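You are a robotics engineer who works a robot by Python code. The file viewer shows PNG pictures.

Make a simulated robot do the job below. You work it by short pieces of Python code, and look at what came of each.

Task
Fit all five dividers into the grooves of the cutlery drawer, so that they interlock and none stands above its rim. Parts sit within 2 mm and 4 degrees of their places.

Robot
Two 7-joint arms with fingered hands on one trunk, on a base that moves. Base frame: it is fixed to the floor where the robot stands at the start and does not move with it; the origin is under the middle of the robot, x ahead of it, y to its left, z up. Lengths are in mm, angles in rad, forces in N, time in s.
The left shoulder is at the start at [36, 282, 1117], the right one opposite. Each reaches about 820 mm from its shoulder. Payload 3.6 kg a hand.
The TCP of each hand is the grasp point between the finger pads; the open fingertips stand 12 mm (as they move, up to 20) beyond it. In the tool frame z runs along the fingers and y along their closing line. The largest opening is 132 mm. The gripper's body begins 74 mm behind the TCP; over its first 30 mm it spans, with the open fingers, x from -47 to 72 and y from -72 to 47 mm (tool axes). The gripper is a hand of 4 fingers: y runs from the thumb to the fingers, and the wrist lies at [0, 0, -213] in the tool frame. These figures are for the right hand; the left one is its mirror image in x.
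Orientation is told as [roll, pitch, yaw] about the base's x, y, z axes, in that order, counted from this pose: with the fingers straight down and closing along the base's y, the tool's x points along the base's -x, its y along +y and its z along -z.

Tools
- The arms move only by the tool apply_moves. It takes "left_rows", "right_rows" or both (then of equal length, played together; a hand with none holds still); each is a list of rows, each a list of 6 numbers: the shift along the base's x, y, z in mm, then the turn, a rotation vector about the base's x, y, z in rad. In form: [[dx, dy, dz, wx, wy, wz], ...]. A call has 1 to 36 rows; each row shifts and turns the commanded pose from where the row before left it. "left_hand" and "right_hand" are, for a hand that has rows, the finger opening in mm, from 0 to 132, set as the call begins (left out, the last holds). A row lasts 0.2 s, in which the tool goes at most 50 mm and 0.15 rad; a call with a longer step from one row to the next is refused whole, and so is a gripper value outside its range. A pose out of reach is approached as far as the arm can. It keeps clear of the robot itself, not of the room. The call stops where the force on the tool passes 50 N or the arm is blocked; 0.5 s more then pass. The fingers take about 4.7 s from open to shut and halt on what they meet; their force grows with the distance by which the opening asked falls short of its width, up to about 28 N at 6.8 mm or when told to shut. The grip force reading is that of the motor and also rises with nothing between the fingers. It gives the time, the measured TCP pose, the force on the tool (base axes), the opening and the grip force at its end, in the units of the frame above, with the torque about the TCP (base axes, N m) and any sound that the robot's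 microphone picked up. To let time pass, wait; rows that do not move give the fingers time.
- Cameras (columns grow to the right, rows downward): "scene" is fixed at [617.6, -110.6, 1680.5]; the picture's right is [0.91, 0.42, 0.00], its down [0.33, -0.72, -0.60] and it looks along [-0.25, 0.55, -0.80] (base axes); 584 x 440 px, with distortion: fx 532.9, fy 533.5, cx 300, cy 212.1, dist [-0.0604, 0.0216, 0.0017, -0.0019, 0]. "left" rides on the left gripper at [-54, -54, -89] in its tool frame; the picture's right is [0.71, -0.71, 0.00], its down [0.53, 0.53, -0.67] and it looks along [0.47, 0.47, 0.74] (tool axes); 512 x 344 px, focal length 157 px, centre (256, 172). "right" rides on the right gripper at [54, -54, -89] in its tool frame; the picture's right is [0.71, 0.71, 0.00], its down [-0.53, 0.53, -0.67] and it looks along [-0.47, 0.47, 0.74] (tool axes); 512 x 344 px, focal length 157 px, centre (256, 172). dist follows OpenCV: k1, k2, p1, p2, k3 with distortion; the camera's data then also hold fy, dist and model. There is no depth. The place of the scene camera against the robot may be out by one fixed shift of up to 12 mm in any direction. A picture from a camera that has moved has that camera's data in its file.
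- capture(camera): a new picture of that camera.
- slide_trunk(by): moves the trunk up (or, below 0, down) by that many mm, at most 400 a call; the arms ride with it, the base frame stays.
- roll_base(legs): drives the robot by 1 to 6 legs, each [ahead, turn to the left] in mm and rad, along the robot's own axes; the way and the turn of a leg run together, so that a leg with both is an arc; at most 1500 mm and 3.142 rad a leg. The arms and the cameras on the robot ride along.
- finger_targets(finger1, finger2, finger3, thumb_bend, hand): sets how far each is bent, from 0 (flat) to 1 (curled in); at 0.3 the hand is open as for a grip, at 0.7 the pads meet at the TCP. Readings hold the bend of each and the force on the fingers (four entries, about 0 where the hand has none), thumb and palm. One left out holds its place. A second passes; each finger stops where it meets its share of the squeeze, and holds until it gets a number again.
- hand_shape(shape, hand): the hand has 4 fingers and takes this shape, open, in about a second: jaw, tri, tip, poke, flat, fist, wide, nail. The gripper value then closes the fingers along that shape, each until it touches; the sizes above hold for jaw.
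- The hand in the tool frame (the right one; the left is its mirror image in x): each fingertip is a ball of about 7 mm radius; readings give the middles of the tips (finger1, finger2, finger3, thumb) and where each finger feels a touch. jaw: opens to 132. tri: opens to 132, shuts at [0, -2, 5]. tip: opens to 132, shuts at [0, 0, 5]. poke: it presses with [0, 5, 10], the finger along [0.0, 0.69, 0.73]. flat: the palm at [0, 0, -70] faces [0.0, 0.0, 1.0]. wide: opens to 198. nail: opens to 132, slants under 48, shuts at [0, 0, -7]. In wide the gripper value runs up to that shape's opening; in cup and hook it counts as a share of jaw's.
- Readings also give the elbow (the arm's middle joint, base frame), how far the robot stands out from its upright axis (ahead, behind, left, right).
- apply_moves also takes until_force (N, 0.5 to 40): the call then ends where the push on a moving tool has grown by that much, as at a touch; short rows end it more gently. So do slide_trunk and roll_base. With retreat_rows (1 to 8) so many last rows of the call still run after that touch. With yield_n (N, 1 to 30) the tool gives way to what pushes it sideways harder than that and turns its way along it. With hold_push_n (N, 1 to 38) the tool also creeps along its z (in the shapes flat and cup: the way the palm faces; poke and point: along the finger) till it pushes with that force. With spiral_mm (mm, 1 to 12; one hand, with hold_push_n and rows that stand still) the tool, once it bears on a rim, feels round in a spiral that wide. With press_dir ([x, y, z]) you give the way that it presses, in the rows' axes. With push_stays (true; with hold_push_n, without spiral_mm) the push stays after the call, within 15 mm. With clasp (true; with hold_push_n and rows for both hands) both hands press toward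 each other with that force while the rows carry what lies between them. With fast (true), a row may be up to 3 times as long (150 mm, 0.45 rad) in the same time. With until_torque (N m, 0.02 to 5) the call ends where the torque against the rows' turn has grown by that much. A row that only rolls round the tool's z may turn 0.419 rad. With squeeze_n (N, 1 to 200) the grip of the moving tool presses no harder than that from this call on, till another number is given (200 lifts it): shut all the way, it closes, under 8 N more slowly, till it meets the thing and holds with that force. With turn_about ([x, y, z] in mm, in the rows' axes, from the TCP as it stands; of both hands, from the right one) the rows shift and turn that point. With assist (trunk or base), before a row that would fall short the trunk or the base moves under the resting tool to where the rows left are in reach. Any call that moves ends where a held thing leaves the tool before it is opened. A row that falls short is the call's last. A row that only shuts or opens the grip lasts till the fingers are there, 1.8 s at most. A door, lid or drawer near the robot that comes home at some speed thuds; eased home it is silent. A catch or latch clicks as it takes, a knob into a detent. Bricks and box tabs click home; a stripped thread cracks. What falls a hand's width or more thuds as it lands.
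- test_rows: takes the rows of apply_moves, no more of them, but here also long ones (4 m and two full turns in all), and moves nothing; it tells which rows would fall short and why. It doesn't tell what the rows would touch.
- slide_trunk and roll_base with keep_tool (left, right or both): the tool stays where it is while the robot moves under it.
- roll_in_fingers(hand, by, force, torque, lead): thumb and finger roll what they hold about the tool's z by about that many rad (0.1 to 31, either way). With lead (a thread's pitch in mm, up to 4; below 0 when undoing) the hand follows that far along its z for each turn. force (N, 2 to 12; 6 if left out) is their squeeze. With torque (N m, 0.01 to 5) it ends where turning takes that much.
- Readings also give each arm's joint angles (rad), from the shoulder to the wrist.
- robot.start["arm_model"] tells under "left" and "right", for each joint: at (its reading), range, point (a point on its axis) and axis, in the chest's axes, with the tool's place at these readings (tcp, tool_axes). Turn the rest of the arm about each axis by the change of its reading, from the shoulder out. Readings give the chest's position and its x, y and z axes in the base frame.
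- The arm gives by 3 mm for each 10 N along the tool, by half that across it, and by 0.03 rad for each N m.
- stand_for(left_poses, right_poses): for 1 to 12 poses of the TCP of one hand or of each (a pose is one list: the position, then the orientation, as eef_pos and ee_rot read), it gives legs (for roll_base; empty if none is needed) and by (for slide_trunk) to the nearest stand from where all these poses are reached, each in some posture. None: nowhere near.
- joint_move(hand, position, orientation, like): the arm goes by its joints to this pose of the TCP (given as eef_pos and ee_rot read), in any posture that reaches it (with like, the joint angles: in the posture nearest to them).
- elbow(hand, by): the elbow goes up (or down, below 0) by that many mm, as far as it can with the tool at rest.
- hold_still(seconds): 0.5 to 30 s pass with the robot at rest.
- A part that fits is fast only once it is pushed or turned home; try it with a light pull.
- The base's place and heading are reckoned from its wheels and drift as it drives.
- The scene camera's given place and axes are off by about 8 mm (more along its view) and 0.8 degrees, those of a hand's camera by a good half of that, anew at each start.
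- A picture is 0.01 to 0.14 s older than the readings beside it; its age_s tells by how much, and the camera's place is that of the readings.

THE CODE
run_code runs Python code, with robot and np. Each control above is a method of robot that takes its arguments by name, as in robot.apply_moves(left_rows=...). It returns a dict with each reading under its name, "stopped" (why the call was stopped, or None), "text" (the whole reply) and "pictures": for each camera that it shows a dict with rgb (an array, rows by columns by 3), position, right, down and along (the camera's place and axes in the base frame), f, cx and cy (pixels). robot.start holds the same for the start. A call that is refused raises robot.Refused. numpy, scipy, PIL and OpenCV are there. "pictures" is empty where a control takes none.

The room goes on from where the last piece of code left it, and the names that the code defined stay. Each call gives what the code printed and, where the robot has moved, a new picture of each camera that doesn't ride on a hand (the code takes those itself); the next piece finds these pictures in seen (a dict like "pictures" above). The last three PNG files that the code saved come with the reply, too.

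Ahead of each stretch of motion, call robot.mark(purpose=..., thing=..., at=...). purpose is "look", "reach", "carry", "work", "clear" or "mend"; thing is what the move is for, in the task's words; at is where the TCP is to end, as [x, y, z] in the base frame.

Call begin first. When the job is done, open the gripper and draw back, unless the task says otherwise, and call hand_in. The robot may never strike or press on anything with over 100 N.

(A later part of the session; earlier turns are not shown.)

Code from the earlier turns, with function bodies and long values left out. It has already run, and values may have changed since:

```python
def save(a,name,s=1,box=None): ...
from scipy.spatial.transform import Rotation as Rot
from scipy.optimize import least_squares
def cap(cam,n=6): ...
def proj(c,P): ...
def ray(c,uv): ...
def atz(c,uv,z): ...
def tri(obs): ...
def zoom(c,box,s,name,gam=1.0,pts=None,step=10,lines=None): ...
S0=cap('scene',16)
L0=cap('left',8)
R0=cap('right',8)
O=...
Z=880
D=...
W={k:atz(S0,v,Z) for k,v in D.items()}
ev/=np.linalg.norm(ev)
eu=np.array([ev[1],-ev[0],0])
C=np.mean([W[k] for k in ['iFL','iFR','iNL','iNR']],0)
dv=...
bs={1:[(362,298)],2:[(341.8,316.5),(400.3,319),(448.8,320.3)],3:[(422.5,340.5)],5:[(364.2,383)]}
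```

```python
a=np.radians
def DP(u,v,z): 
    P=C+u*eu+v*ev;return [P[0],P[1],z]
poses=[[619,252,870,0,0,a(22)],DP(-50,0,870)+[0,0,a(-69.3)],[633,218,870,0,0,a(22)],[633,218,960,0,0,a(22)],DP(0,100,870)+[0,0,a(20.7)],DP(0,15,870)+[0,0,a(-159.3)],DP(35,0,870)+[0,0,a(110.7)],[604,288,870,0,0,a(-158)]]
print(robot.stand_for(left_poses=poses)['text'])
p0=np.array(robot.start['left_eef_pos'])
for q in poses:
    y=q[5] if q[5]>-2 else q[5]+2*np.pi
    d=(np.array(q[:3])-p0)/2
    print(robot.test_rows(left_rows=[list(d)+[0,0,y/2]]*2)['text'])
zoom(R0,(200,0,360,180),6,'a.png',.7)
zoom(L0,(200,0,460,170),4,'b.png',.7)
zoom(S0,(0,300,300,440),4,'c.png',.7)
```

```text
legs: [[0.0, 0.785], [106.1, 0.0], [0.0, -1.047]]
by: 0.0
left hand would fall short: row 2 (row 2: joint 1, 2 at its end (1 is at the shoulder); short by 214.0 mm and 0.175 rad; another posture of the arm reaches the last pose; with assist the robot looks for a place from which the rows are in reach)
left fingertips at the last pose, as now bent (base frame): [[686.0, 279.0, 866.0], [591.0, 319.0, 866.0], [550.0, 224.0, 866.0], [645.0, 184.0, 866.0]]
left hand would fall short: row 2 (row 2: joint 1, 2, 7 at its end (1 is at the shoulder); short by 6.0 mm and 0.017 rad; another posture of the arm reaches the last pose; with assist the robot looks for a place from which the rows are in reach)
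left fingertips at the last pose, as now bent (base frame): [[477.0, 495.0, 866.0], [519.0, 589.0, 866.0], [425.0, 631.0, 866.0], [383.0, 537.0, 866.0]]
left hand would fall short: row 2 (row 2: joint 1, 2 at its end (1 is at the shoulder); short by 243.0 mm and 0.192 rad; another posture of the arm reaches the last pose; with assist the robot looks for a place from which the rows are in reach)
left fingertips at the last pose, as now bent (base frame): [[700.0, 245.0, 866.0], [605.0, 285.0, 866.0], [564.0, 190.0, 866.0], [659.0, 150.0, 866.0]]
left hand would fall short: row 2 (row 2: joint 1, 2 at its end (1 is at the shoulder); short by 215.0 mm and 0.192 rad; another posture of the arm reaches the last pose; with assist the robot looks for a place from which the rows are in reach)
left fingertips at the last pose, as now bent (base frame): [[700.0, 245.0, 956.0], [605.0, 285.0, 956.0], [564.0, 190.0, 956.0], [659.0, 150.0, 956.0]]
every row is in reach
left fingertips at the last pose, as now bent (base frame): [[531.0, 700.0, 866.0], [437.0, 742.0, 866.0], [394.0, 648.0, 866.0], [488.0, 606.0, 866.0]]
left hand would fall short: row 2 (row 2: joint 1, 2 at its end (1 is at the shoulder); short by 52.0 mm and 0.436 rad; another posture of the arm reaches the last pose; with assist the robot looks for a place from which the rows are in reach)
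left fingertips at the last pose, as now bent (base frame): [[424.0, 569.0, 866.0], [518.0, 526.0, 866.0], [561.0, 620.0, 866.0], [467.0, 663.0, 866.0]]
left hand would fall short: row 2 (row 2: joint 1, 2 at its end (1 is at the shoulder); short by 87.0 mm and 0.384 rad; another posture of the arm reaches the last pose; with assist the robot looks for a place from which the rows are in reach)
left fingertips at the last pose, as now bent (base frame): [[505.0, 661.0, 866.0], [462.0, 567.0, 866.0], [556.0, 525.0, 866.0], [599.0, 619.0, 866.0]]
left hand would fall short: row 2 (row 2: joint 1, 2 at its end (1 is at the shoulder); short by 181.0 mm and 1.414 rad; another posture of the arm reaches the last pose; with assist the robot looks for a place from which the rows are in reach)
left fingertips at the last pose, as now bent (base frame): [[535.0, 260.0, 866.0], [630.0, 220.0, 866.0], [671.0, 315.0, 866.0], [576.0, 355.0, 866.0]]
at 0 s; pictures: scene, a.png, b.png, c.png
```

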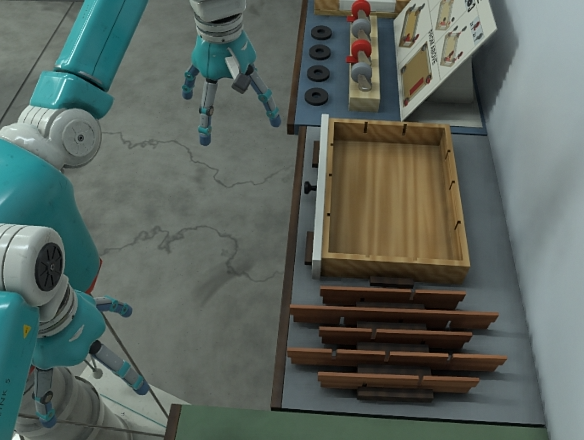

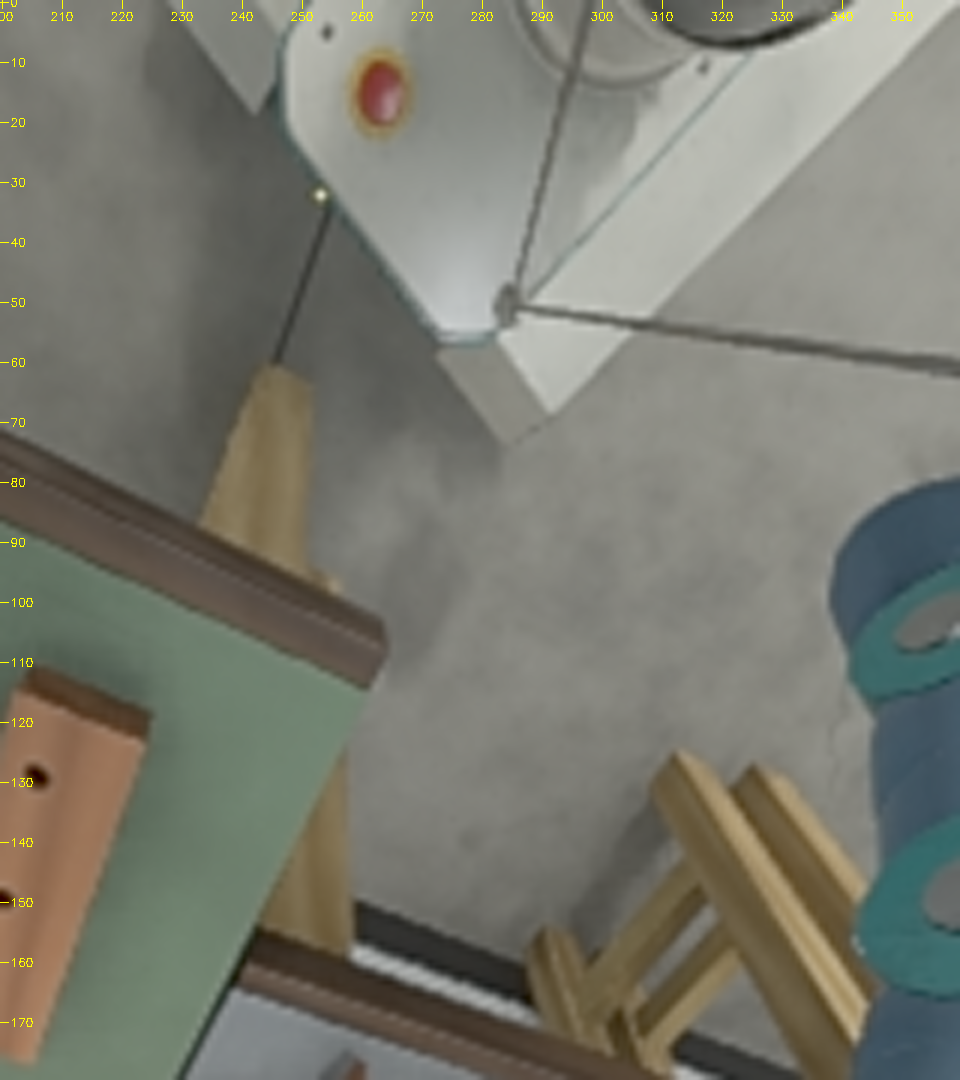

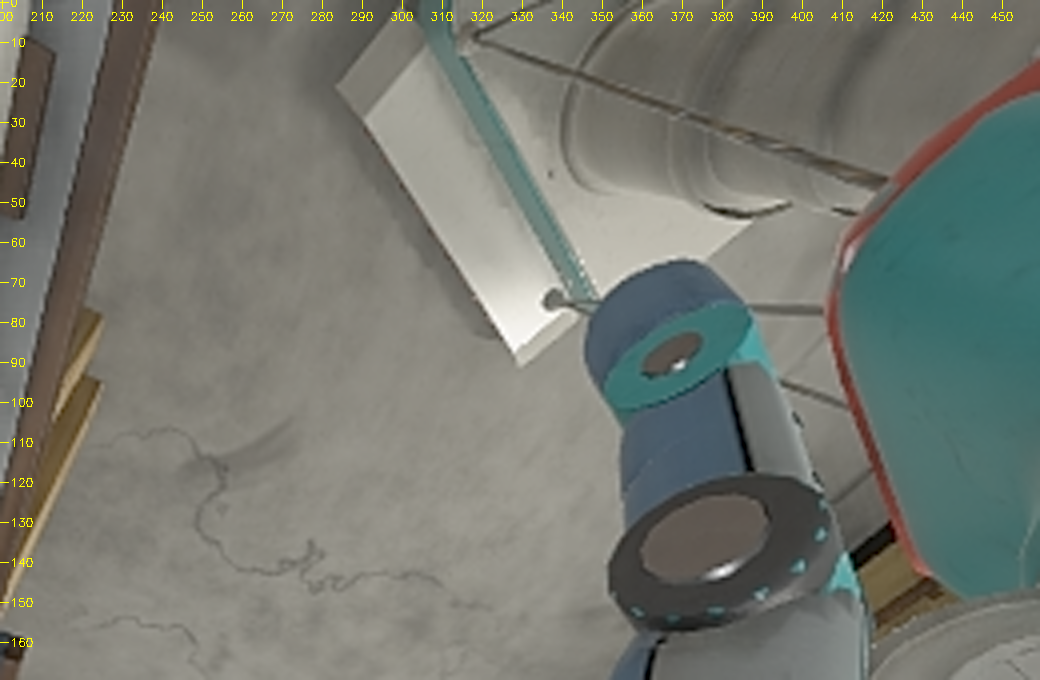

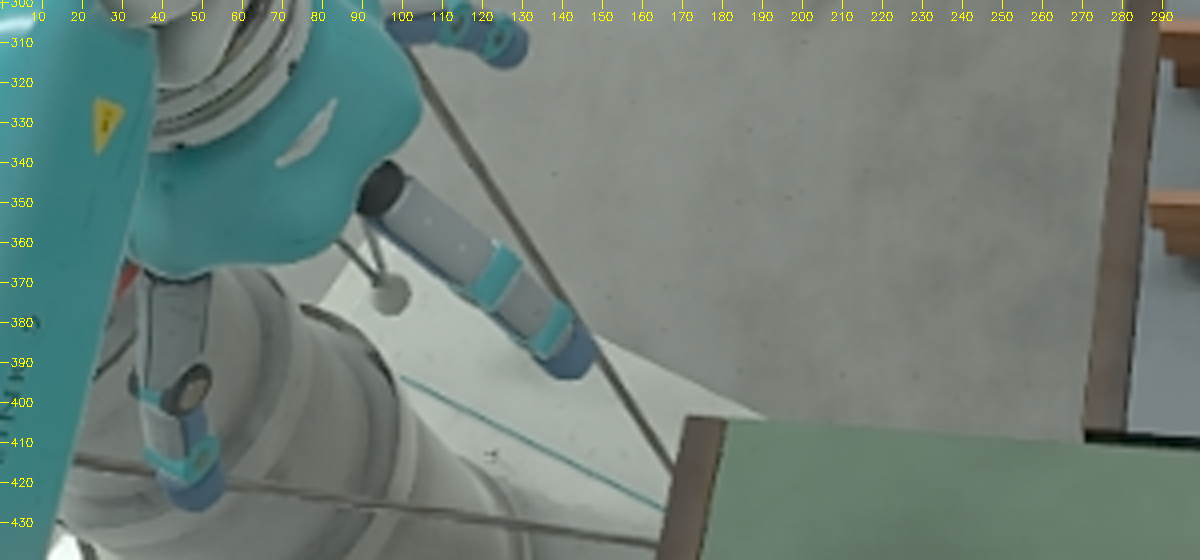

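```python
print('base corner',tri([(R0,(292,68.5)),(L0,(290.5,29.5))]),tri([(R0,(284,74)),(L0,(283.5,21))]))
print('rear',atz(L0,(329.5,91),150),'right front',atz(R0,(242,19),30))
print('green leg',atz(R0,(251,62),0),atz(R0,(243,61),0),'trestle',atz(R0,(313,125),0),atz(R0,(325,127),0),atz(L0,(225,78),0),atz(L0,(225,95),0))
print('green corner',tri([(R0,(264,109)),(S0,(171,404))]))
AM=robot.start['arm_model']
def fk(q,side='left',full=False):
    m=AM[side];R=np.eye(3);t=np.zeros(3);pts=[]
    for i in range(7):
        ax=np.array(m['axis'][i]);ax=ax/np.linalg.norm(ax);p=np.array(m['point'][i])
        pts.append(R@p+t)
        Ri=Rot.from_rotvec(ax*(q[i]-m['at'][i])).as_matrix()
        t=t+R@(p-Ri@p);R=R@Ri
    P=R@np.array(m['tcp'])+t;T=R@np.array(m['tool_axes']).T
    return (P,T,np.array(pts)) if full else (P,T)
T0=np.diag([-1.,1,-1])
def Rt(rpy): return Rot.from_euler('xyz',rpy).as_matrix()@T0
def ik(P,T,q0,cp,cR,side='left',w=3):
    rg=np.array(AM[side]['range']);Pc=cR.T@(np.array(P)-cp);Tc=cR.T@T
    def f(q):
        p,t=fk(q,side);return np.r_[p-Pc,300*Rot.from_matrix(t@Tc.T).as_rotvec(),w*(q-q0)*np.array([1,1,1,1,1,1,.2])]
    s=least_squares(f,np.clip(q0,rg[:,0]+.051,rg[:,1]-.051),bounds=(rg[:,0]+.05,rg[:,1]-.05));return s.x,np.linalg.norm(s.fun[:6])
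cp0=np.array(robot.start['chest position']);cR0=np.array(robot.start['chest axes']).T
for (bx,by,h,dz) in [(0,0,0,0),(75,75,-.26,0),(90,90,0,0),(110,130,-.26,0),(130,130,.36,0)]:
    Rz=Rot.from_euler('z',h).as_matrix();cp=Rz@cp0+[bx,by,dz];cR=Rz@cR0
    print(bx,by,h)
    for q in poses:
        y=q[5] if q[5]>-2 else q[5]+2*np.pi
        s,e=ik(q[:3],Rt([0,0,y]),np.array([1.8,.6,.9,1.3,-1.9,1.8,-1+y]),cp,cR)
        print('  ',np.round(q[:3]),round(np.degrees(y)),s,round(e,1),cR@fk(s,full=True)[2][3]+cp)
```

```text
base corner (array([202.14, 213.89, 126.15]), [array([ 0.1, -0.1]), array([-0. , -0.1])]) (array([251.19, 214.33,  78.4 ]), [array([ 0.1, -0.1]), array([-0.1, -0.2])])
rear [-210.58  216.34  150.  ] right front [ 253.96 -126.68   30.  ]
green leg [357.82  37.45   0.  ] [389.05  -0.93   0.  ] trestle [307.25 671.6    0.  ] [248.25 754.57   0.  ] [307.19 671.83   0.  ] [239.5  760.17   0.  ]
green corner (array([316.36,  54.2 , 821.97]), [array([-3. , -2.4]), array([ 1.6, -5.2])])
0 0 0
   [619 252 870] 22 [ 1.16  0.3  -0.15  0.82 -2.68  1.88 -0.96] 0.0 [ 341.05  303.82 1020.4 ]
   [452. 563. 870.] -69 [ 0.54  1.    0.03  1.37 -2.19  1.96 -2.82] 0.0 [179.82 529.83 990.09]
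   [633 218 870] 22 [ 1.27  0.23 -0.13  0.61 -2.74  1.79 -0.96] 0.1 [ 350.58  271.02 1046.71]
   [633 218 960] 22 [ 1.41  0.27 -0.12  0.63 -2.69  1.94 -0.95] 0.1 [ 359.84  271.98 1093.17]
   [463. 674. 870.] 21 [ 0.79  0.95  0.27  0.77 -2.64  1.86 -1.77] 0.0 [ 231.35  511.2  1024.84]
   [493. 595. 870.] 201 [ 0.75  0.86  0.17  1.03 -2.55  1.96  1.61] 0.0 [236.52 492.83 996.78]
   [532. 593. 870.] 111 [ 0.94  0.82  0.15  0.74 -2.67  1.85 -0.04] 0.1 [ 274.98  470.14 1028.86]
   [604 288 870] 202 [ 1.08  0.38 -0.15  0.96 -2.63  1.94  2.17] 0.0 [ 329.62  334.44 1002.82]
75 75 -0.26
   [619 252 870] 22 [ 0.8   0.81 -0.47  1.7  -2.03  1.96 -0.22] 0.1 [442.26 460.07 986.45]
   [452. 563. 870.] -69 [ 0.61  2.17 -1.22  2.09 -1.27  0.85 -2.46] 0.2 [ 233.51  607.28 1267.36]
   [633 218 870] 22 [ 0.88  0.72 -0.5   1.6  -2.08  1.96 -0.22] 0.1 [456.85 427.08 987.56]
   [633 218 960] 22 [ 1.12  0.89 -0.65  1.61 -1.78  1.96 -0.11] 0.1 [ 480.14  441.4  1070.06]
   [463. 674. 870.] 21 [ 0.59  2.13 -1.34  1.7  -1.    0.87 -1.37] 0.2 [ 239.88  612.14 1255.8 ]
   [493. 595. 870.] 201 [-0.2   1.09  0.56  1.83 -1.97  1.96  2.13] 0.1 [222.31 620.76 984.84]
   [532. 593. 870.] 111 [ 0.29  1.96 -0.76  1.72 -1.21  1.04  0.56] 0.2 [ 277.74  617.27 1219.71]
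   [604 288 870] 202 [ 0.71  0.9  -0.4   1.79 -2.    1.96  2.9 ] 0.1 [423.11 492.02 985.52]
90 90 0
   [619 252 870] 22 [ 1.04  0.43 -0.59  1.39 -2.21  1.96 -0.38] 0.0 [412.2  432.31 990.41]
   [452. 563. 870.] -69 [ 0.22  1.1   0.06  1.96 -1.93  1.96 -2.37] 0.1 [193.25 646.91 983.82]
   [633 218 870] 22 [ 1.09  0.31 -0.55  1.25 -2.31  1.96 -0.43] 0.0 [419.64 391.65 992.61]
   [633 218 960] 22 [ 1.33  0.46 -0.72  1.27 -1.96  1.96 -0.29] 0.1 [ 443.44  413.51 1074.46]
   [463. 674. 870.] 21 [ 0.22  1.1   0.22  1.62 -2.05  1.96 -1.21] 0.1 [191.52 648.79 986.89]
   [493. 595. 870.] 201 [ 0.35  1.07  0.02  1.74 -2.    1.96  2.19] 0.1 [224.24 638.43 985.72]
   [532. 593. 870.] 111 [ 0.49  1.02 -0.06  1.59 -2.07  1.96  0.57] 0.1 [259.91 623.7  987.3 ]
   [604 288 870] 202 [ 0.99  0.55 -0.59  1.51 -2.13  1.96  2.77] 0.1 [399.69 470.28 988.74]
110 130 -0.26
   [619 252 870] 22 [ 0.86  0.75 -0.58  1.8  -2.    1.96 -0.02] 0.1 [487.56 490.96 985.64]
   [452. 563. 870.] -69 [ 0.62  2.22 -1.2   2.33 -1.43  0.82 -2.19] 0.2 [ 259.69  658.19 1277.02]
   [633 218 870] 22 [ 0.93  0.66 -0.61  1.68 -2.05  1.96 -0.03] 0.1 [499.26 456.15 986.79]
   [633 218 960] 22 [ 1.17  0.8  -0.72  1.69 -1.76  1.96  0.08] 0.1 [ 524.92  465.88 1069.32]
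   [463. 674. 870.] 21 [ 0.71  2.24 -1.44  2.   -1.17  0.8  -1.15] 0.2 [ 246.98  661.18 1274.53]
   [493. 595. 870.] 201 [ 0.57  2.14 -1.13  2.13 -1.31  0.87  2.36] 0.2 [ 277.2   663.15 1262.6 ]
   [532. 593. 870.] 111 [ 0.44  2.04 -0.92  2.   -1.3   0.97  0.79] 0.2 [ 300.63  667.87 1240.51]
   [604 288 870] 202 [ 0.72  0.81 -0.44  1.84 -2.02  1.96  2.95] 28.3 [462.32 523.57 968.61]
130 130 0.36
   [619 252 870] 22 [ 1.26 -0.17 -0.47  0.9  -2.58  1.9  -0.66] 0.0 [ 367.87  378.82 1014.45]
   [452. 563. 870.] -69 [ 0.78  0.83 -0.5   1.83 -1.99  1.96 -2.32] 0.1 [197.32 660.18 985.29]
   [633 218 870] 22 [ 1.38 -0.29 -0.34  0.64 -2.69  1.79 -0.72] 0.1 [ 371.61  336.88 1045.46]
   [633 218 960] 22 [ 1.55 -0.26 -0.28  0.66 -2.61  1.94 -0.69] 0.1 [ 382.01  337.88 1092.32]
   [463. 674. 870.] 21 [ 0.76  0.85 -0.32  1.52 -2.12  1.96 -1.15] 0.0 [189.9  665.32 988.4 ]
   [493. 595. 870.] 201 [ 0.85  0.76 -0.46  1.59 -2.09  1.96  2.21] 0.0 [224.85 646.05 987.67]
   [532. 593. 870.] 111 [ 0.93  0.65 -0.45  1.4  -2.19  1.96  0.55] 0.0 [258.8  622.36 990.03]
   [604 288 870] 202 [ 1.18 -0.05 -0.54  1.1  -2.49  1.96  2.51] 0.0 [360.94 419.06 995.82]
at 0 s; pictures: none, as the robot has not moved
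```

```python
for (bx,by,h,dz) in [(55,0,0,0)]:
    Rz=Rot.from_euler('z',h).as_matrix();cp=Rz@cp0+[bx,by,dz];cR=Rz@cR0
    for q in poses+[[520,340,1040,0,0,.3]]:
        y=q[5] if q[5]>-2 else q[5]+2*np.pi
        s,e=ik(q[:3],Rt([0,0,y]),np.array([1.45,.9,-1.2,1.3,-1.6,1.5,-1+y]),cp,cR)
        print('  ',np.round(q[:3]),round(np.degrees(y)),s,round(e,1),cR@fk(s,full=True)[2][3]+cp)
print({k:repr(v) for k,v in L0.items() if k!='rgb'}, L0['position'].tolist(),L0['right'].tolist())
```

```text
[619 252 870] 22 [ 1.36  0.82 -1.26  1.27 -1.61  1.48 -0.47] 0.0 [ 382.84  417.51 1108.75]
   [452. 563. 870.] -69 [ 1.09  1.7  -1.36  1.63 -1.37  1.21 -2.62] 0.1 [ 179.55  576.94 1179.63]
   [633 218 870] 22 [ 1.4   0.71 -1.26  1.16 -1.61  1.49 -0.47] 0.0 [ 397.11  384.24 1106.67]
   [633 218 960] 22 [ 1.53  0.76 -1.22  1.16 -1.54  1.64 -0.47] 0.0 [ 397.28  384.91 1152.34]
   [463. 674. 870.] 21 [ 1.    1.59 -1.29  1.13 -1.28  1.29 -1.48] 0.0 [ 201.38  574.01 1154.11]
   [493. 595. 870.] 201 [ 1.07  1.56 -1.28  1.35 -1.37  1.3   1.94] 0.0 [ 214.36  569.17 1155.42]
   [532. 593. 870.] 111 [ 1.09  1.42 -1.23  1.16 -1.42  1.37  0.33] 0.0 [ 249.55  554.42 1136.06]
   [604 288 870] 202 [ 1.32  0.93 -1.25  1.36 -1.6   1.47  2.65] 0.0 [ 364.97  448.81 1111.85]
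   [ 520  340 1040] 17 [ 1.5   1.31 -1.11  1.71 -1.35  1.74 -0.51] 0.0 [ 296.11  514.99 1197.53]
{'position': 'array([ 327.6,  346.9, 1249.5])', 'right': 'array([-0.71, -0.71,  0.  ])', 'down': 'array([-0.53,  0.53,  0.67])', 'along': 'array([-0.47,  0.47, -0.74])', 'f': '157.1', 'cx': '256.0', 'cy': '172.0', 'age_s': '0.093'} [327.6, 346.9, 1249.5] [-0.7074, -0.7069, 0.0002]
at 0 s; pictures: none, as the robot has not moved
```

```python
LOG=[];PICS={}
def show(r,full=False):
    global last
    last=r;LOG.append({k:v for k,v in r.items() if k!='pictures'})
    if full: print(r['text']);return
    print('t',r['time_s'],'stop',r['stopped'],'pos',r['left_eef_pos'],'rot',r['left_ee_rot'],'F',r['left_wrist_force'],'T',r['left_wrist_torque'],'w',r['left_width'],'g',r['left_gripper_force'])
    for k in r:
        if k not in robot.start and k!='pictures' and not k.startswith('right'): print('   ',k,r[k])
robot.mark(purpose='reach',thing='long divider with slots on top',at=[619,252,872])
show(robot.roll_base(legs=[[55,0]]))
show(robot.hand_shape(shape='tip',hand='left'),True)
def snap(name,n=6):
    PICS[name]={'L':cap('left',n),'S':cap('scene',n),'r':LOG[-1]};return PICS[name]
s=snap('p0');save(s['L']['rgb'],'l.png',2)
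```

```text
t 1.6 stop None pos [330.3, 400.8, 1159.2] rot [-0.002, 0.002, 0.0] F [0.2, 0.0, -0.1] T [-0.03, 0.0, -0.03] w 132.1 g 0.1
time_s: 2.5
left_eef_pos: [329.8, 400.8, 1159.3]
left_ee_rot: [-0.002, 0.002, 0.0]
left_wrist_force: [0.7, -0.5, 0.4]
left_wrist_torque: [-0.01, -0.04, -0.02]
left_width: 132.1
left_gripper_force: 0.0
left_shape: tip
left_bend: [0.08, 0.3, 0.08, 0.21]
left_finger forces: [0.0, 0.0, 0.0, 0.0, 0.0, 0.0]
left_fingertips: [[-93.9, 0.3, -6.8], [0.5, 73.7, 6.0], [93.7, 0.1, -6.8], [0.4, -72.7, 4.7]]
left_joint angles: [0.363, 2.082, 0.276, 2.018, -0.827, 1.831, -0.92]
left_elbow: [100.1, 551.9, 1279.4]
right_eef_pos: [344.8, 13.2, 1087.8]
right_ee_rot: [0.001, 0.001, 0.002]
right_wrist_force: [-0.5, 0.0, -0.2]
right_wrist_torque: [0.0, -0.02, 0.03]
right_width: 131.9
right_gripper_force: 0.1
right_shape: jaw
right_bend: [0.3, 0.3, 0.3, 0.3]
right_finger forces: [0.0, 0.0, 0.0, 0.0, 0.0, 0.0]
right_fingertips: [[72.1, 0.1, 5.2], [0.5, 71.7, 4.7], [-72.2, -0.2, 5.3], [-0.3, -73.8, 4.8]]
right_joint angles: [1.813, 0.405, -0.93, 1.848, 1.894, -1.84, 0.33]
right_elbow: [408.6, -256.5, 1216.7]
trunk travel left (down, up): [-392.0, 284.0]
robot x, y, heading: [53.1, -1.1, 0.002]
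stands out: [420.0, 260.0, 627.0, 346.0]
chest position: [65.3, 0.3, 1116.3]
chest axes: [[0.9991, 0.0001, -0.0421], [-0.0001, 1.0, -0.0001], [0.0421, 0.0001, 0.9991]]
at 2 s; pictures: scene, l.png
```

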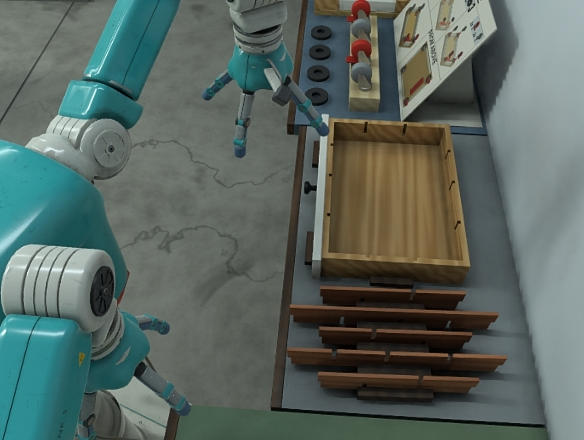

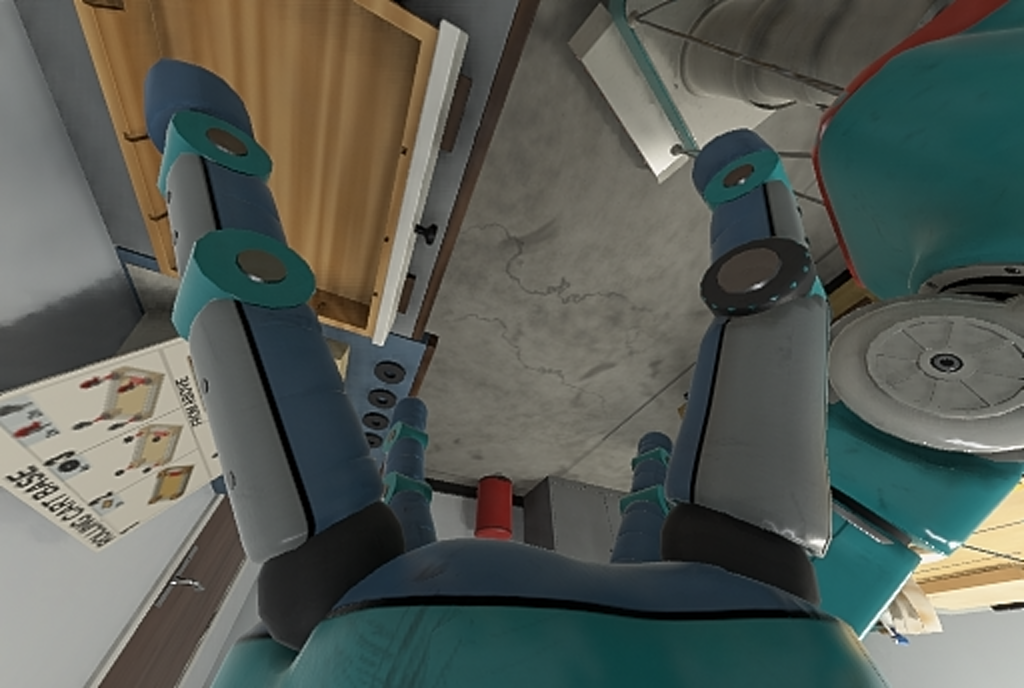

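```python
show(robot.joint_move(hand='left',position=[520,305,1060],orientation=[0,0,0.3],like=[1.5,1.25,-1.15,1.71,-1.35,1.74,-0.5]))
print(last['left_joint angles'],last['chest position'])
s=snap('p1');save(s['L']['rgb'],'l.png',2)
```

```text
t 6.0 stop None pos [520.5, 305.2, 1060.1] rot [0.001, 0.001, 0.3] F [0.3, 0.9, -0.1] T [-0.02, 0.0, -0.02] w 131.7 g 0.0
[1.567, 1.236, -1.1, 1.714, -1.319, 1.785, -0.41] [65.5, 0.2, 1115.8]
at 6 s; pictures: scene, l.png
```

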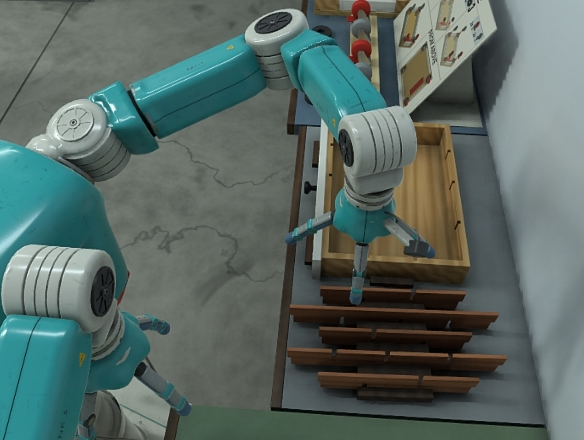

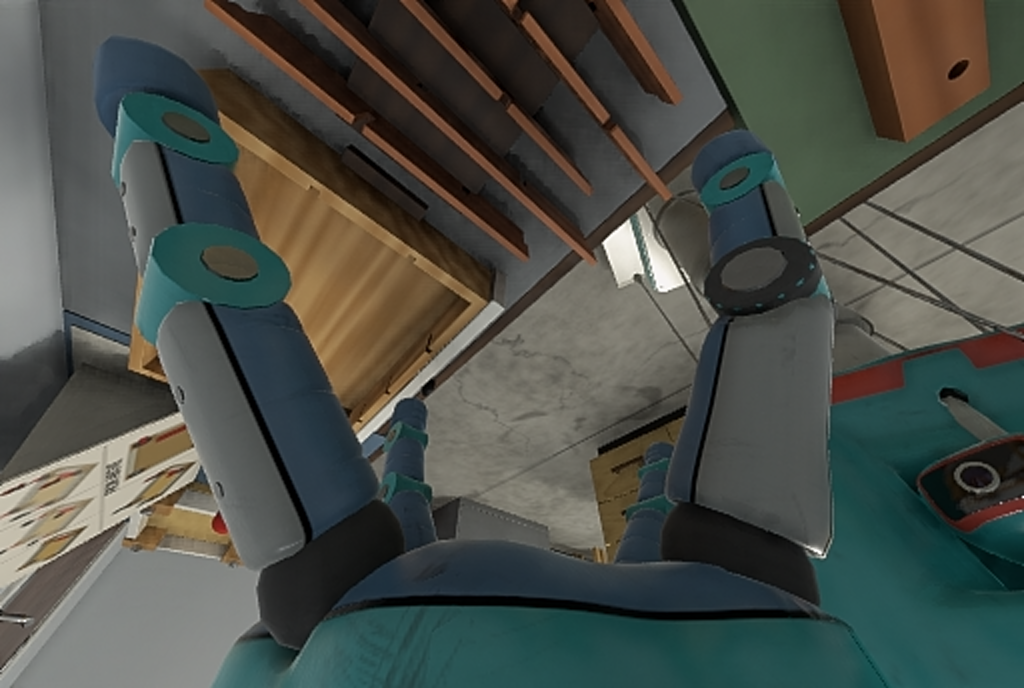

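```python
print(last['left_fingertips'],last['left_bend'])
zoom(PICS['p1']['L'],(95,0,360,190),5,'a.png',.7)
zoom(PICS['p0']['L'],(30,0,250,180),5,'b.png',.8)
for k in PICS:
    c=PICS[k]['L'];r=PICS[k]['r'];T=Rt(r['left_ee_rot']);print(T.T@(c['position']-r['left_eef_pos']),(T.T@np.c_[c['right'],c['down'],c['along']]).round(4).tolist())
    cR=np.array(r['chest axes']).T;p,t=fk(r['left_joint angles']);print(cR@p+r['chest position'],r['left_eef_pos'])
```

```text
[[-95.5, -0.8, -10.3], [0.5, 73.7, 6.0], [96.3, 0.1, -8.9], [0.4, -72.7, 4.7]] [0.06, 0.3, 0.06, 0.3]
[-54.12 -53.38 -90.2 ] [[0.7076, 0.5266, 0.4712], [-0.7066, 0.5258, 0.4736], [0.0016, -0.668, 0.7442]]
[ 328.93  400.7  1162.17] [329.8, 400.8, 1159.3]
[-51.01 -52.98 -89.1 ] [[0.7081, 0.5259, 0.4712], [-0.7062, 0.5283, 0.4715], [-0.001, -0.6666, 0.7453]]
[ 518.48  304.59 1062.8 ] [520.5, 305.2, 1060.1]
at 6 s; pictures: a.png, b.png
```

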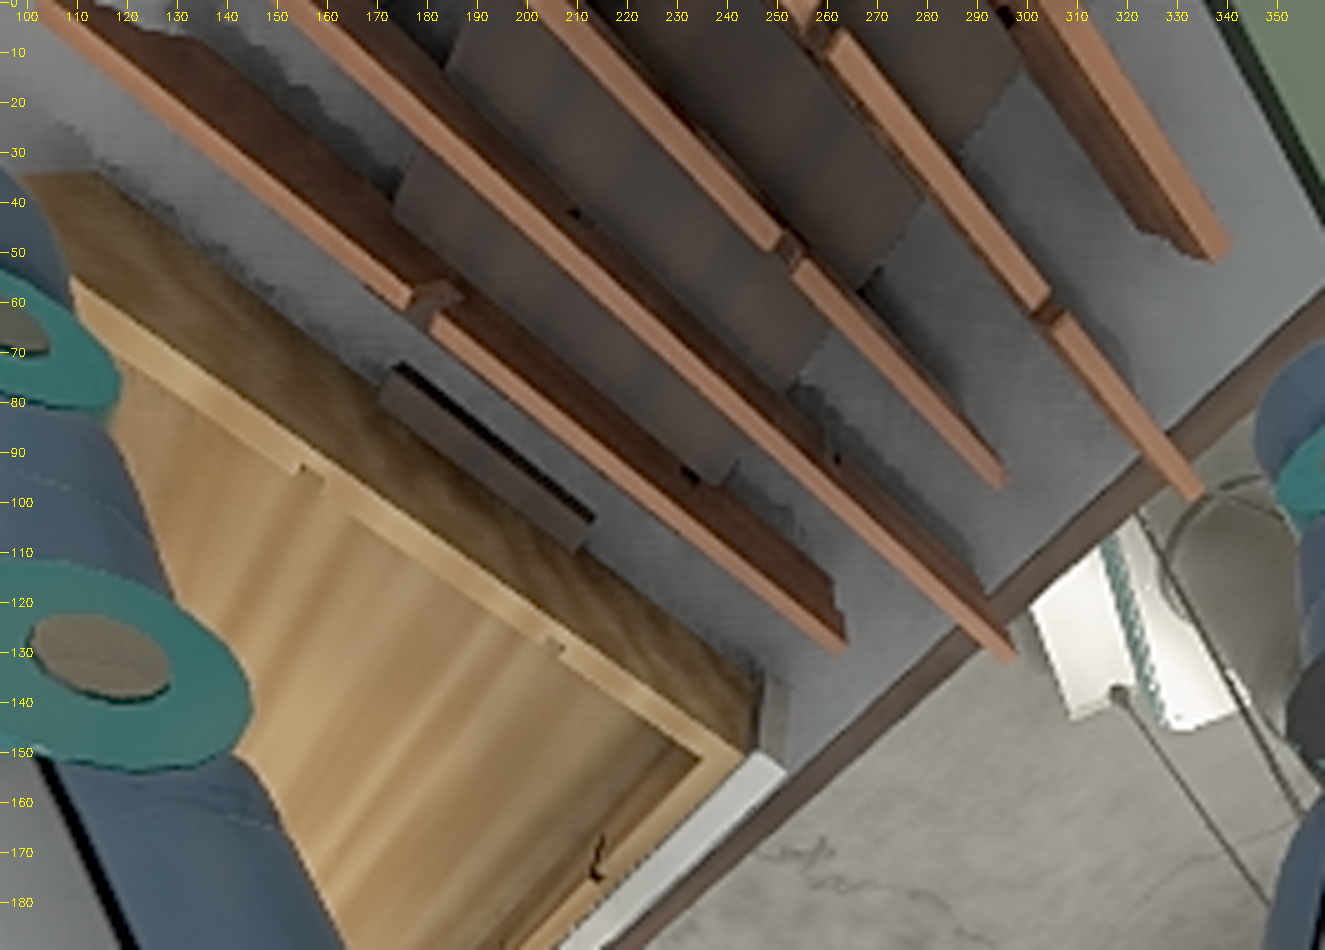

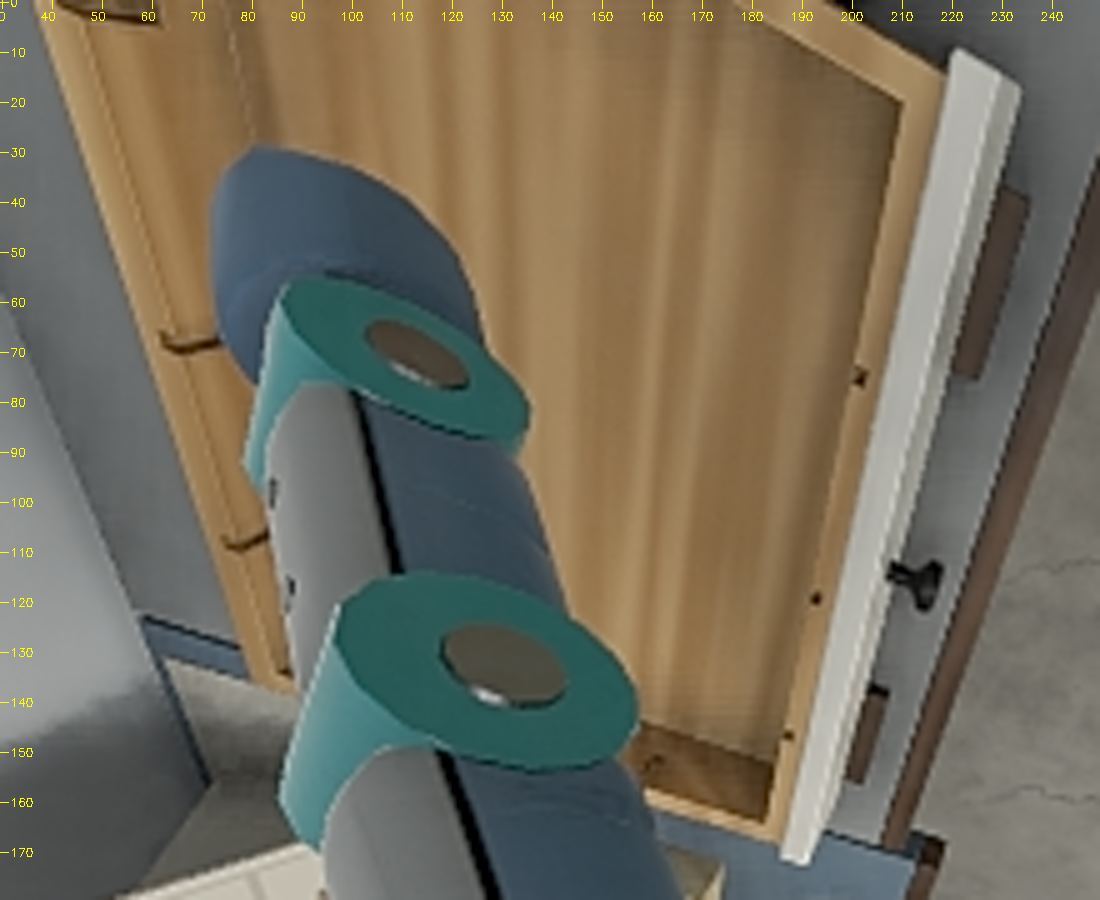

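```python
MR0=np.array([[0.7071,0.5268,0.4716],[-0.7071,0.5268,0.4716],[0,-0.667,0.745]]);U_,_,V_=np.linalg.svd(MR0);MR0=U_@V_
MP0=np.array([-53.7,-53.7,-89.3])
PR={}  # name:(prior mean, sigma)
def addp(n,m,s):
    m=np.atleast_1d(np.array(m,float));PR[n]=(m,np.ones(len(m))*np.array(s,float));X.setdefault(n,m.copy())
X={}
addp('S',np.zeros(6),[9,9,9,.012,.012,.012]);addp('M',np.zeros(6),[3,3,3,.007,.007,.007])
addp('dr',[499,581,880,a(20.7)],[30,30,30,.1]);addp('dim',[119.5,168,12,6,7.5],[5,5,1,1,1]) # half u, half v, wall, groove depth, groove width
addp('gu',[-49.7,34.8],5);addp('gv',[-83.3,15.6,100.3],5)
addp('zt',880,30);addp('hl',[124.3,174],5);addp('th',6,1)
for k,c in {1:(576,357),2:(590.6,322),3:(604.6,287.6),4:(619.4,252),5:(633.4,217.6)}.items(): addp('d%d'%k,[c[0],c[1],a(22.1)],[30,30,.1])
def scam(X):
    c=dict(S0);R=Rot.from_rotvec(X['S'][3:]).as_matrix();c['position']=S0['position']+X['S'][:3]
    for k in('right','down','along'):c[k]=R@S0[k]
    return c
def tool(X,n):
    r=PICS[n]['r'];d=X.get('e_'+n,np.zeros(6))
    return np.array(r['left_eef_pos'])+d[:3],Rot.from_rotvec(d[3:]).as_matrix()@Rt(r['left_ee_rot'])
def hcam_at(X,P,T):
    R=T@Rot.from_rotvec(X['M'][3:]).as_matrix()@MR0
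    return dict(position=P+T@(MP0+X['M'][:3]),right=R[:,0],down=R[:,1],along=R[:,2],f=157.1,cx=256.+X['pp'][0],cy=172.+X['pp'][1])
addp('pp',[-.25,-.25],.3)
def hcam(X,n):
    c=hcam_at(X,*tool(X,n));c['rgb']=PICS[n]['L']['rgb'];return c
def dpt(X,u,v,z=0):
    x,y,zr,t=X['dr'];c,s=np.cos(t),np.sin(t);return np.array([x+c*u-s*v,y+s*u+c*v,zr+z])
def rpt(X,k,l,n=0,z=0):
    x,y,t=X['d%d'%k];c,s=np.cos(t),np.sin(t);return np.array([x+c*l-s*n,y+s*l+c*n,X['zt'][0]+z])
HL=lambda X,k:X['hl'][1 if k in(2,4) else 0]
def tops(X,k): return {1:[X['gu'][1]],5:[X['gu'][1]],3:[-X['gu'][1]],2:[],4:list(-X['gv'][::-1])}[k]
def mp(X,n):
    A,B,w,g,gw=X['dim']
    if n[0] in 'io':
        o=w if n[0]=='o' else 0;return dpt(X,(A+o)*(1 if n[2]=='R' else -1),(B+o)*(1 if n[1]=='F' else -1))
    if n[0]=='g':
        i=int(n[2])-1
        return dpt(X,X['gu'][i],(B+g/2)*(1 if n[1]=='F' else -1)) if n[1] in 'FN' else dpt(X,(A+g/2)*(1 if n[1]=='R' else -1),X['gv'][i])
    k=int(n[1])
    if n[2] in 'LR': return rpt(X,k,HL(X,k)*(1 if n[2]=='R' else -1))
    return rpt(X,k,tops(X,k)[int(n[3])])
PICS['s']={'L':L0,'S':S0,'r':robot.start}
addp('e_s',np.zeros(6),[1.5,1.5,.5,.0015,.0015,.003])
def reg(n): addp('e_'+n,np.zeros(6),[.4,.4,.4,.0013,.0013,.0013])
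reg('p0');reg('p1')
OBS={'S':dict(D),'s':{'iFR':(57,119),'gR3':(43.5,89),'gR2':(24,41.5),'gL1':(175.3,50),'gF2':(99.5,132.8)},
'p0':{'iNL':(210,20),'iFL':(182.8,164.8),'gL1':(201.5,75),'gL2':(192.7,119.2),'gL3':(187.2,146.5),'gR2':(63.5,67.5),'gR3':(76,108)},
'p1':{'iNL':(234.8,151.4),'gN1':(205.3,129),'gN2':(156.5,95),'gL1':(214,174.5),'d1L':(263.3,129.3),'d2L':(297.5,131.5),'d3L':(295,96.5),'d4L':(334.3,99),'d5L':(339,50.3),'d1s0':(179.6,61),'d3s0':(252.6,50.3),'d4s0':(305,61.8),'d4s1':(259.5,5)}}
for k,l in dv.items():
    OBS['S']['d%dL'%k]=l[0];OBS['S']['d%dR'%k]=l[-1]
    for i,v in enumerate(l[1:-1]):OBS['S']['d%ds%d'%(k,i)]=v
def ptres(X,sig=.5):
    out=[]
    for n,o in OBS.items():
        c=scam(X) if n=='S' else hcam(X,n)
        out.append(((proj(c,[mp(X,k) for k in o])-np.array(list(o.values())))/sig).ravel())
    return np.concatenate(out)
def solve(fun,names=None,verbose=True):
    names=names or list(PR)
    def un(z):
        Y=dict(X);i=0
        for n in names: m,s=PR[n];Y[n]=m+s*z[i:i+len(m)];i+=len(m)
        return Y
    z0=np.concatenate([(X[n]-PR[n][0])/PR[n][1] for n in names])
    s=least_squares(lambda z:np.r_[fun(un(z)),z],z0,method='lm',max_nfev=12*(len(z0)+1),xtol=1e-5,ftol=1e-5)
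    X.update(un(s.x));sd=np.sqrt(np.diag(np.linalg.inv(s.jac.T@s.jac)));i=0
    if verbose:
        print('rms',np.sqrt(np.mean(s.fun[:-len(z0)]**2)))
        for n in names:
            m,sg=PR[n]
            if n[:2]!='e_' and (verbose is True or n in verbose):print(n,X[n].round(4).tolist(),'+-',(sd[i:i+len(m)]*sg).round(4).tolist())
            i+=len(m)
solve(ptres)
```

```text
rms 0.42045487941065907
S [0.367, 0.2734, 4.9895, 0.0074, 0.0016, -0.0045] +- [4.2295, 4.0943, 4.5148, 0.0033, 0.0033, 0.0044]
M [-0.0144, 0.2323, 0.6062, -0.0023, -0.0007, -0.0021] +- [2.5593, 2.5426, 2.845, 0.004, 0.0035, 0.0043]
dr [500.0195, 593.2106, 884.5443, 0.3563] +- [2.5633, 2.4888, 3.4534, 0.0045]
dim [120.2517, 170.2866, 12.0697, 5.9558, 7.5] +- [0.611, 0.905, 0.4351, 0.587, 1.0]
gu [-50.3276, 35.0814] +- [0.648, 0.367]
gv [-84.9441, 15.2792, 100.5396] +- [0.6883, 0.4651, 0.6799]
zt [880.7844] +- [3.4251]
hl [125.1848, 175.8523] +- [0.7581, 1.0412]
th [6.0] +- [1.0]
d1 [576.9899, 367.7894, 0.3827] +- [2.5264, 2.7276, 0.0063]
d2 [591.3986, 332.5951, 0.3826] +- [2.6024, 2.7451, 0.0056]
d3 [605.1504, 297.2654, 0.3795] +- [2.5852, 2.7225, 0.0061]
d4 [619.8494, 261.8504, 0.3814] +- [2.6546, 2.7574, 0.0051]
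d5 [633.9535, 226.5779, 0.3825] +- [2.7355, 2.8348, 0.0057]
pp [-0.1834, -0.173] +- [0.2866, 0.2912]
at 6 s; pictures: none, as the robot has not moved
```

```python
CMD={'p':np.array([520,305,1060.]),'y':0.3}
def path_rows(wps,step=35,astep=.12,nmin=1):
    # wps: list of (x,y,z,yaw); straight pieces, evenly cut
    rows=[];p=CMD['p'].copy();y=CMD['y']
    for w in wps:
        d=np.array(w[:3],float)-p;dy=w[3]-y
        st=w[4] if len(w)>4 else step
        n=max(nmin,int(np.ceil(max(np.linalg.norm(d)/st,abs(dy)/astep))))
        rows+=[[*(d/n),0,0,dy/n]]*n;p=p+d;y+=dy
    return [[float(v) for v in r] for r in rows],p,y
def go(wps,step=35,astep=.12,nmin=1,still=0,**kw):
    rows,p,y=path_rows(wps,step,astep,nmin)
    r=robot.apply_moves(left_rows=rows+[[0]*6]*still,**kw);show(r)
    if r['stopped'] is None: CMD['p']=p;CMD['y']=y
    else:
        CMD['p']=np.array(r['left_eef_pos']);CMD['y']=y
    return r
g=rpt(X,4,3)
r=go([(g[0],g[1],920,.382)],nmin=12,left_hand=26)
print(last['left_fingertips'],last['left_bend'],last['left_joint angles'])
s=snap('p2');save(s['L']['rgb'],'l.png',2)
```

```text
t 8.9 stop None pos [623.0, 263.0, 918.7] rot [-0.003, 0.004, 0.383] F [0.1, -0.1, 0.4] T [0.01, 0.01, -0.01] w 27.2 g 0.0
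    left joints allow a turn about the tool's z of [2.443, -3.491]
[[-93.0, -0.1, -6.7], [-0.2, 18.7, 4.3], [93.1, 0.1, -7.3], [-0.9, -19.4, 4.9]] [0.08, 0.62, 0.08, 0.62] [1.433, 0.871, -1.229, 1.274, -1.55, 1.566, -0.497]
at 9 s; pictures: scene, l.png
```

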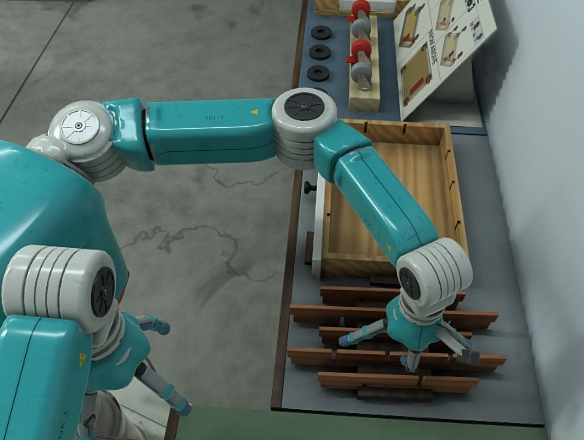

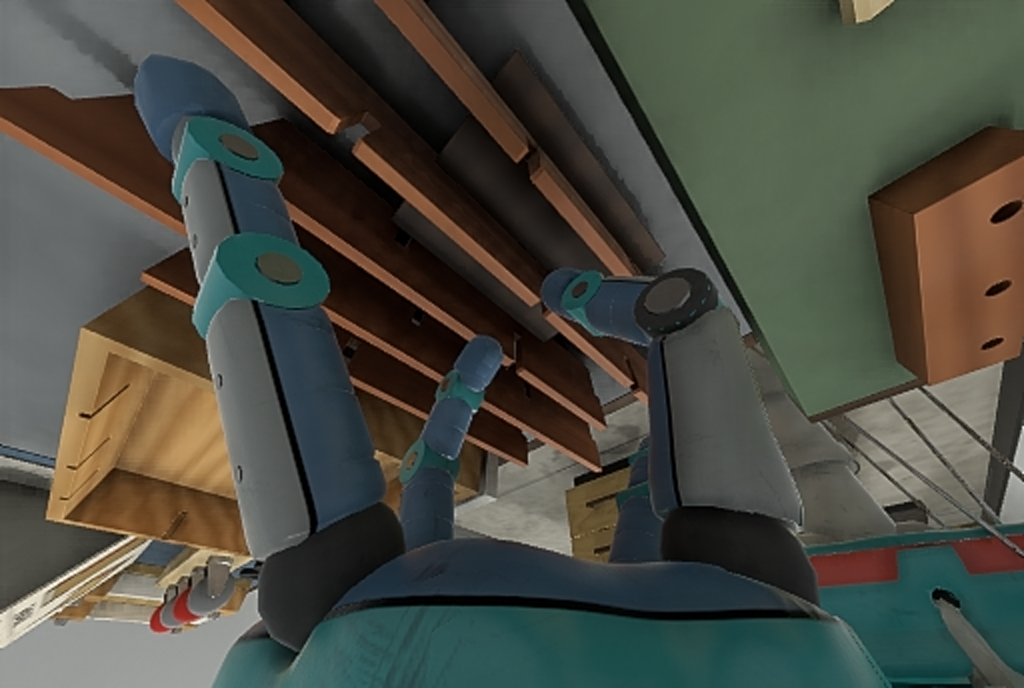

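```python
reg('p2')
addp('sw',7.5,1);addp('gd',27,5)
def drawer_edges(X):
    A,B,w,g,gw=X['dim'];E={};h=gw/2
    for sn,s in(('F',1),('N',-1)):
        br=[-A]+[x for u in X['gu'] for x in(u-h,u+h)]+[A]
        for i in range(3):E['in%s%d'%(sn,i)]=(dpt(X,br[2*i],s*B),dpt(X,br[2*i+1],s*B))
        E['out'+sn]=(dpt(X,-A-w,s*(B+w)),dpt(X,A+w,s*(B+w)))
        for i,u in enumerate(X['gu']):
            for t in(-1,1):
                E['gs%s%d%+d'%(sn,i,t)]=(dpt(X,u+t*h,s*B),dpt(X,u+t*h,s*(B+g)))
                E['gz%s%d%+d'%(sn,i,t)]=(dpt(X,u+t*h,s*B),dpt(X,u+t*h,s*B,-X['gd'][0]))
            E['gb%s%d'%(sn,i)]=(dpt(X,u-h,s*(B+g)),dpt(X,u+h,s*(B+g)))
    for sn,s in(('R',1),('L',-1)):
        br=[-B]+[x for u in X['gv'] for x in(u-h,u+h)]+[B]
        for i in range(4):E['in%s%d'%(sn,i)]=(dpt(X,s*A,br[2*i]),dpt(X,s*A,br[2*i+1]))
        if s>0:E['out'+sn]=(dpt(X,s*(A+w),-B-w),dpt(X,s*(A+w),B+w))
        for i,v in enumerate(X['gv']):
            for t in(-1,1):
                E['gs%s%d%+d'%(sn,i,t)]=(dpt(X,s*A,v+t*h),dpt(X,s*(A+g),v+t*h))
                E['gz%s%d%+d'%(sn,i,t)]=(dpt(X,s*A,v+t*h),dpt(X,s*A,v+t*h,-X['gd'][0]))
            E['gb%s%d'%(sn,i)]=(dpt(X,s*(A+g),v-h),dpt(X,s*(A+g),v+h))
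    return E
def rack_edges(X,ks):
    E={};t=X['th'][0]/2;h=X['sw'][0]/2
    for k in ks:
        br=[-HL(X,k)]+[x for u in tops(X,k) for x in(u-h,u+h)]+[HL(X,k)]
        for i in range(len(br)//2):
            for s in(-1,1):E['d%dt%d%+d'%(k,i,s)]=(rpt(X,k,br[2*i],s*t),rpt(X,k,br[2*i+1],s*t))
        for i,l in enumerate(br):E['d%de%d'%(k,i)]=(rpt(X,k,l,-t),rpt(X,k,l,t))
    return E
def clipseg(c,p,q):
    zp=(p-c['position'])@c['along'];zq=(q-c['position'])@c['along']
    if max(zp,zq)<15:return None
    if zp<15:p=p+(q-p)*(15-zp)/(zq-zp)
    elif zq<15:q=q+(p-q)*(15-zq)/(zp-zq)
    return proj(c,[p,q])
def overlay(c,E,box,s,name,gam=.7,pts=None):
    zoom(c,box,s,name,gam,lines=[l for l in(clipseg(c,*e) for e in E.values()) if l is not None],pts=pts)
E={**drawer_edges(X),**rack_edges(X,range(1,6))}
overlay(hcam(X,'p2'),E,(0,0,340,290),4,'a.png')
zoom(hcam(X,'p2'),(150,40,330,245),6,'b.png',.7)
zoom(hcam(X,'p2'),(10,120,130,285),7,'c.png',.7)
```

```text
at 9 s; pictures: a.png, b.png, c.png
```

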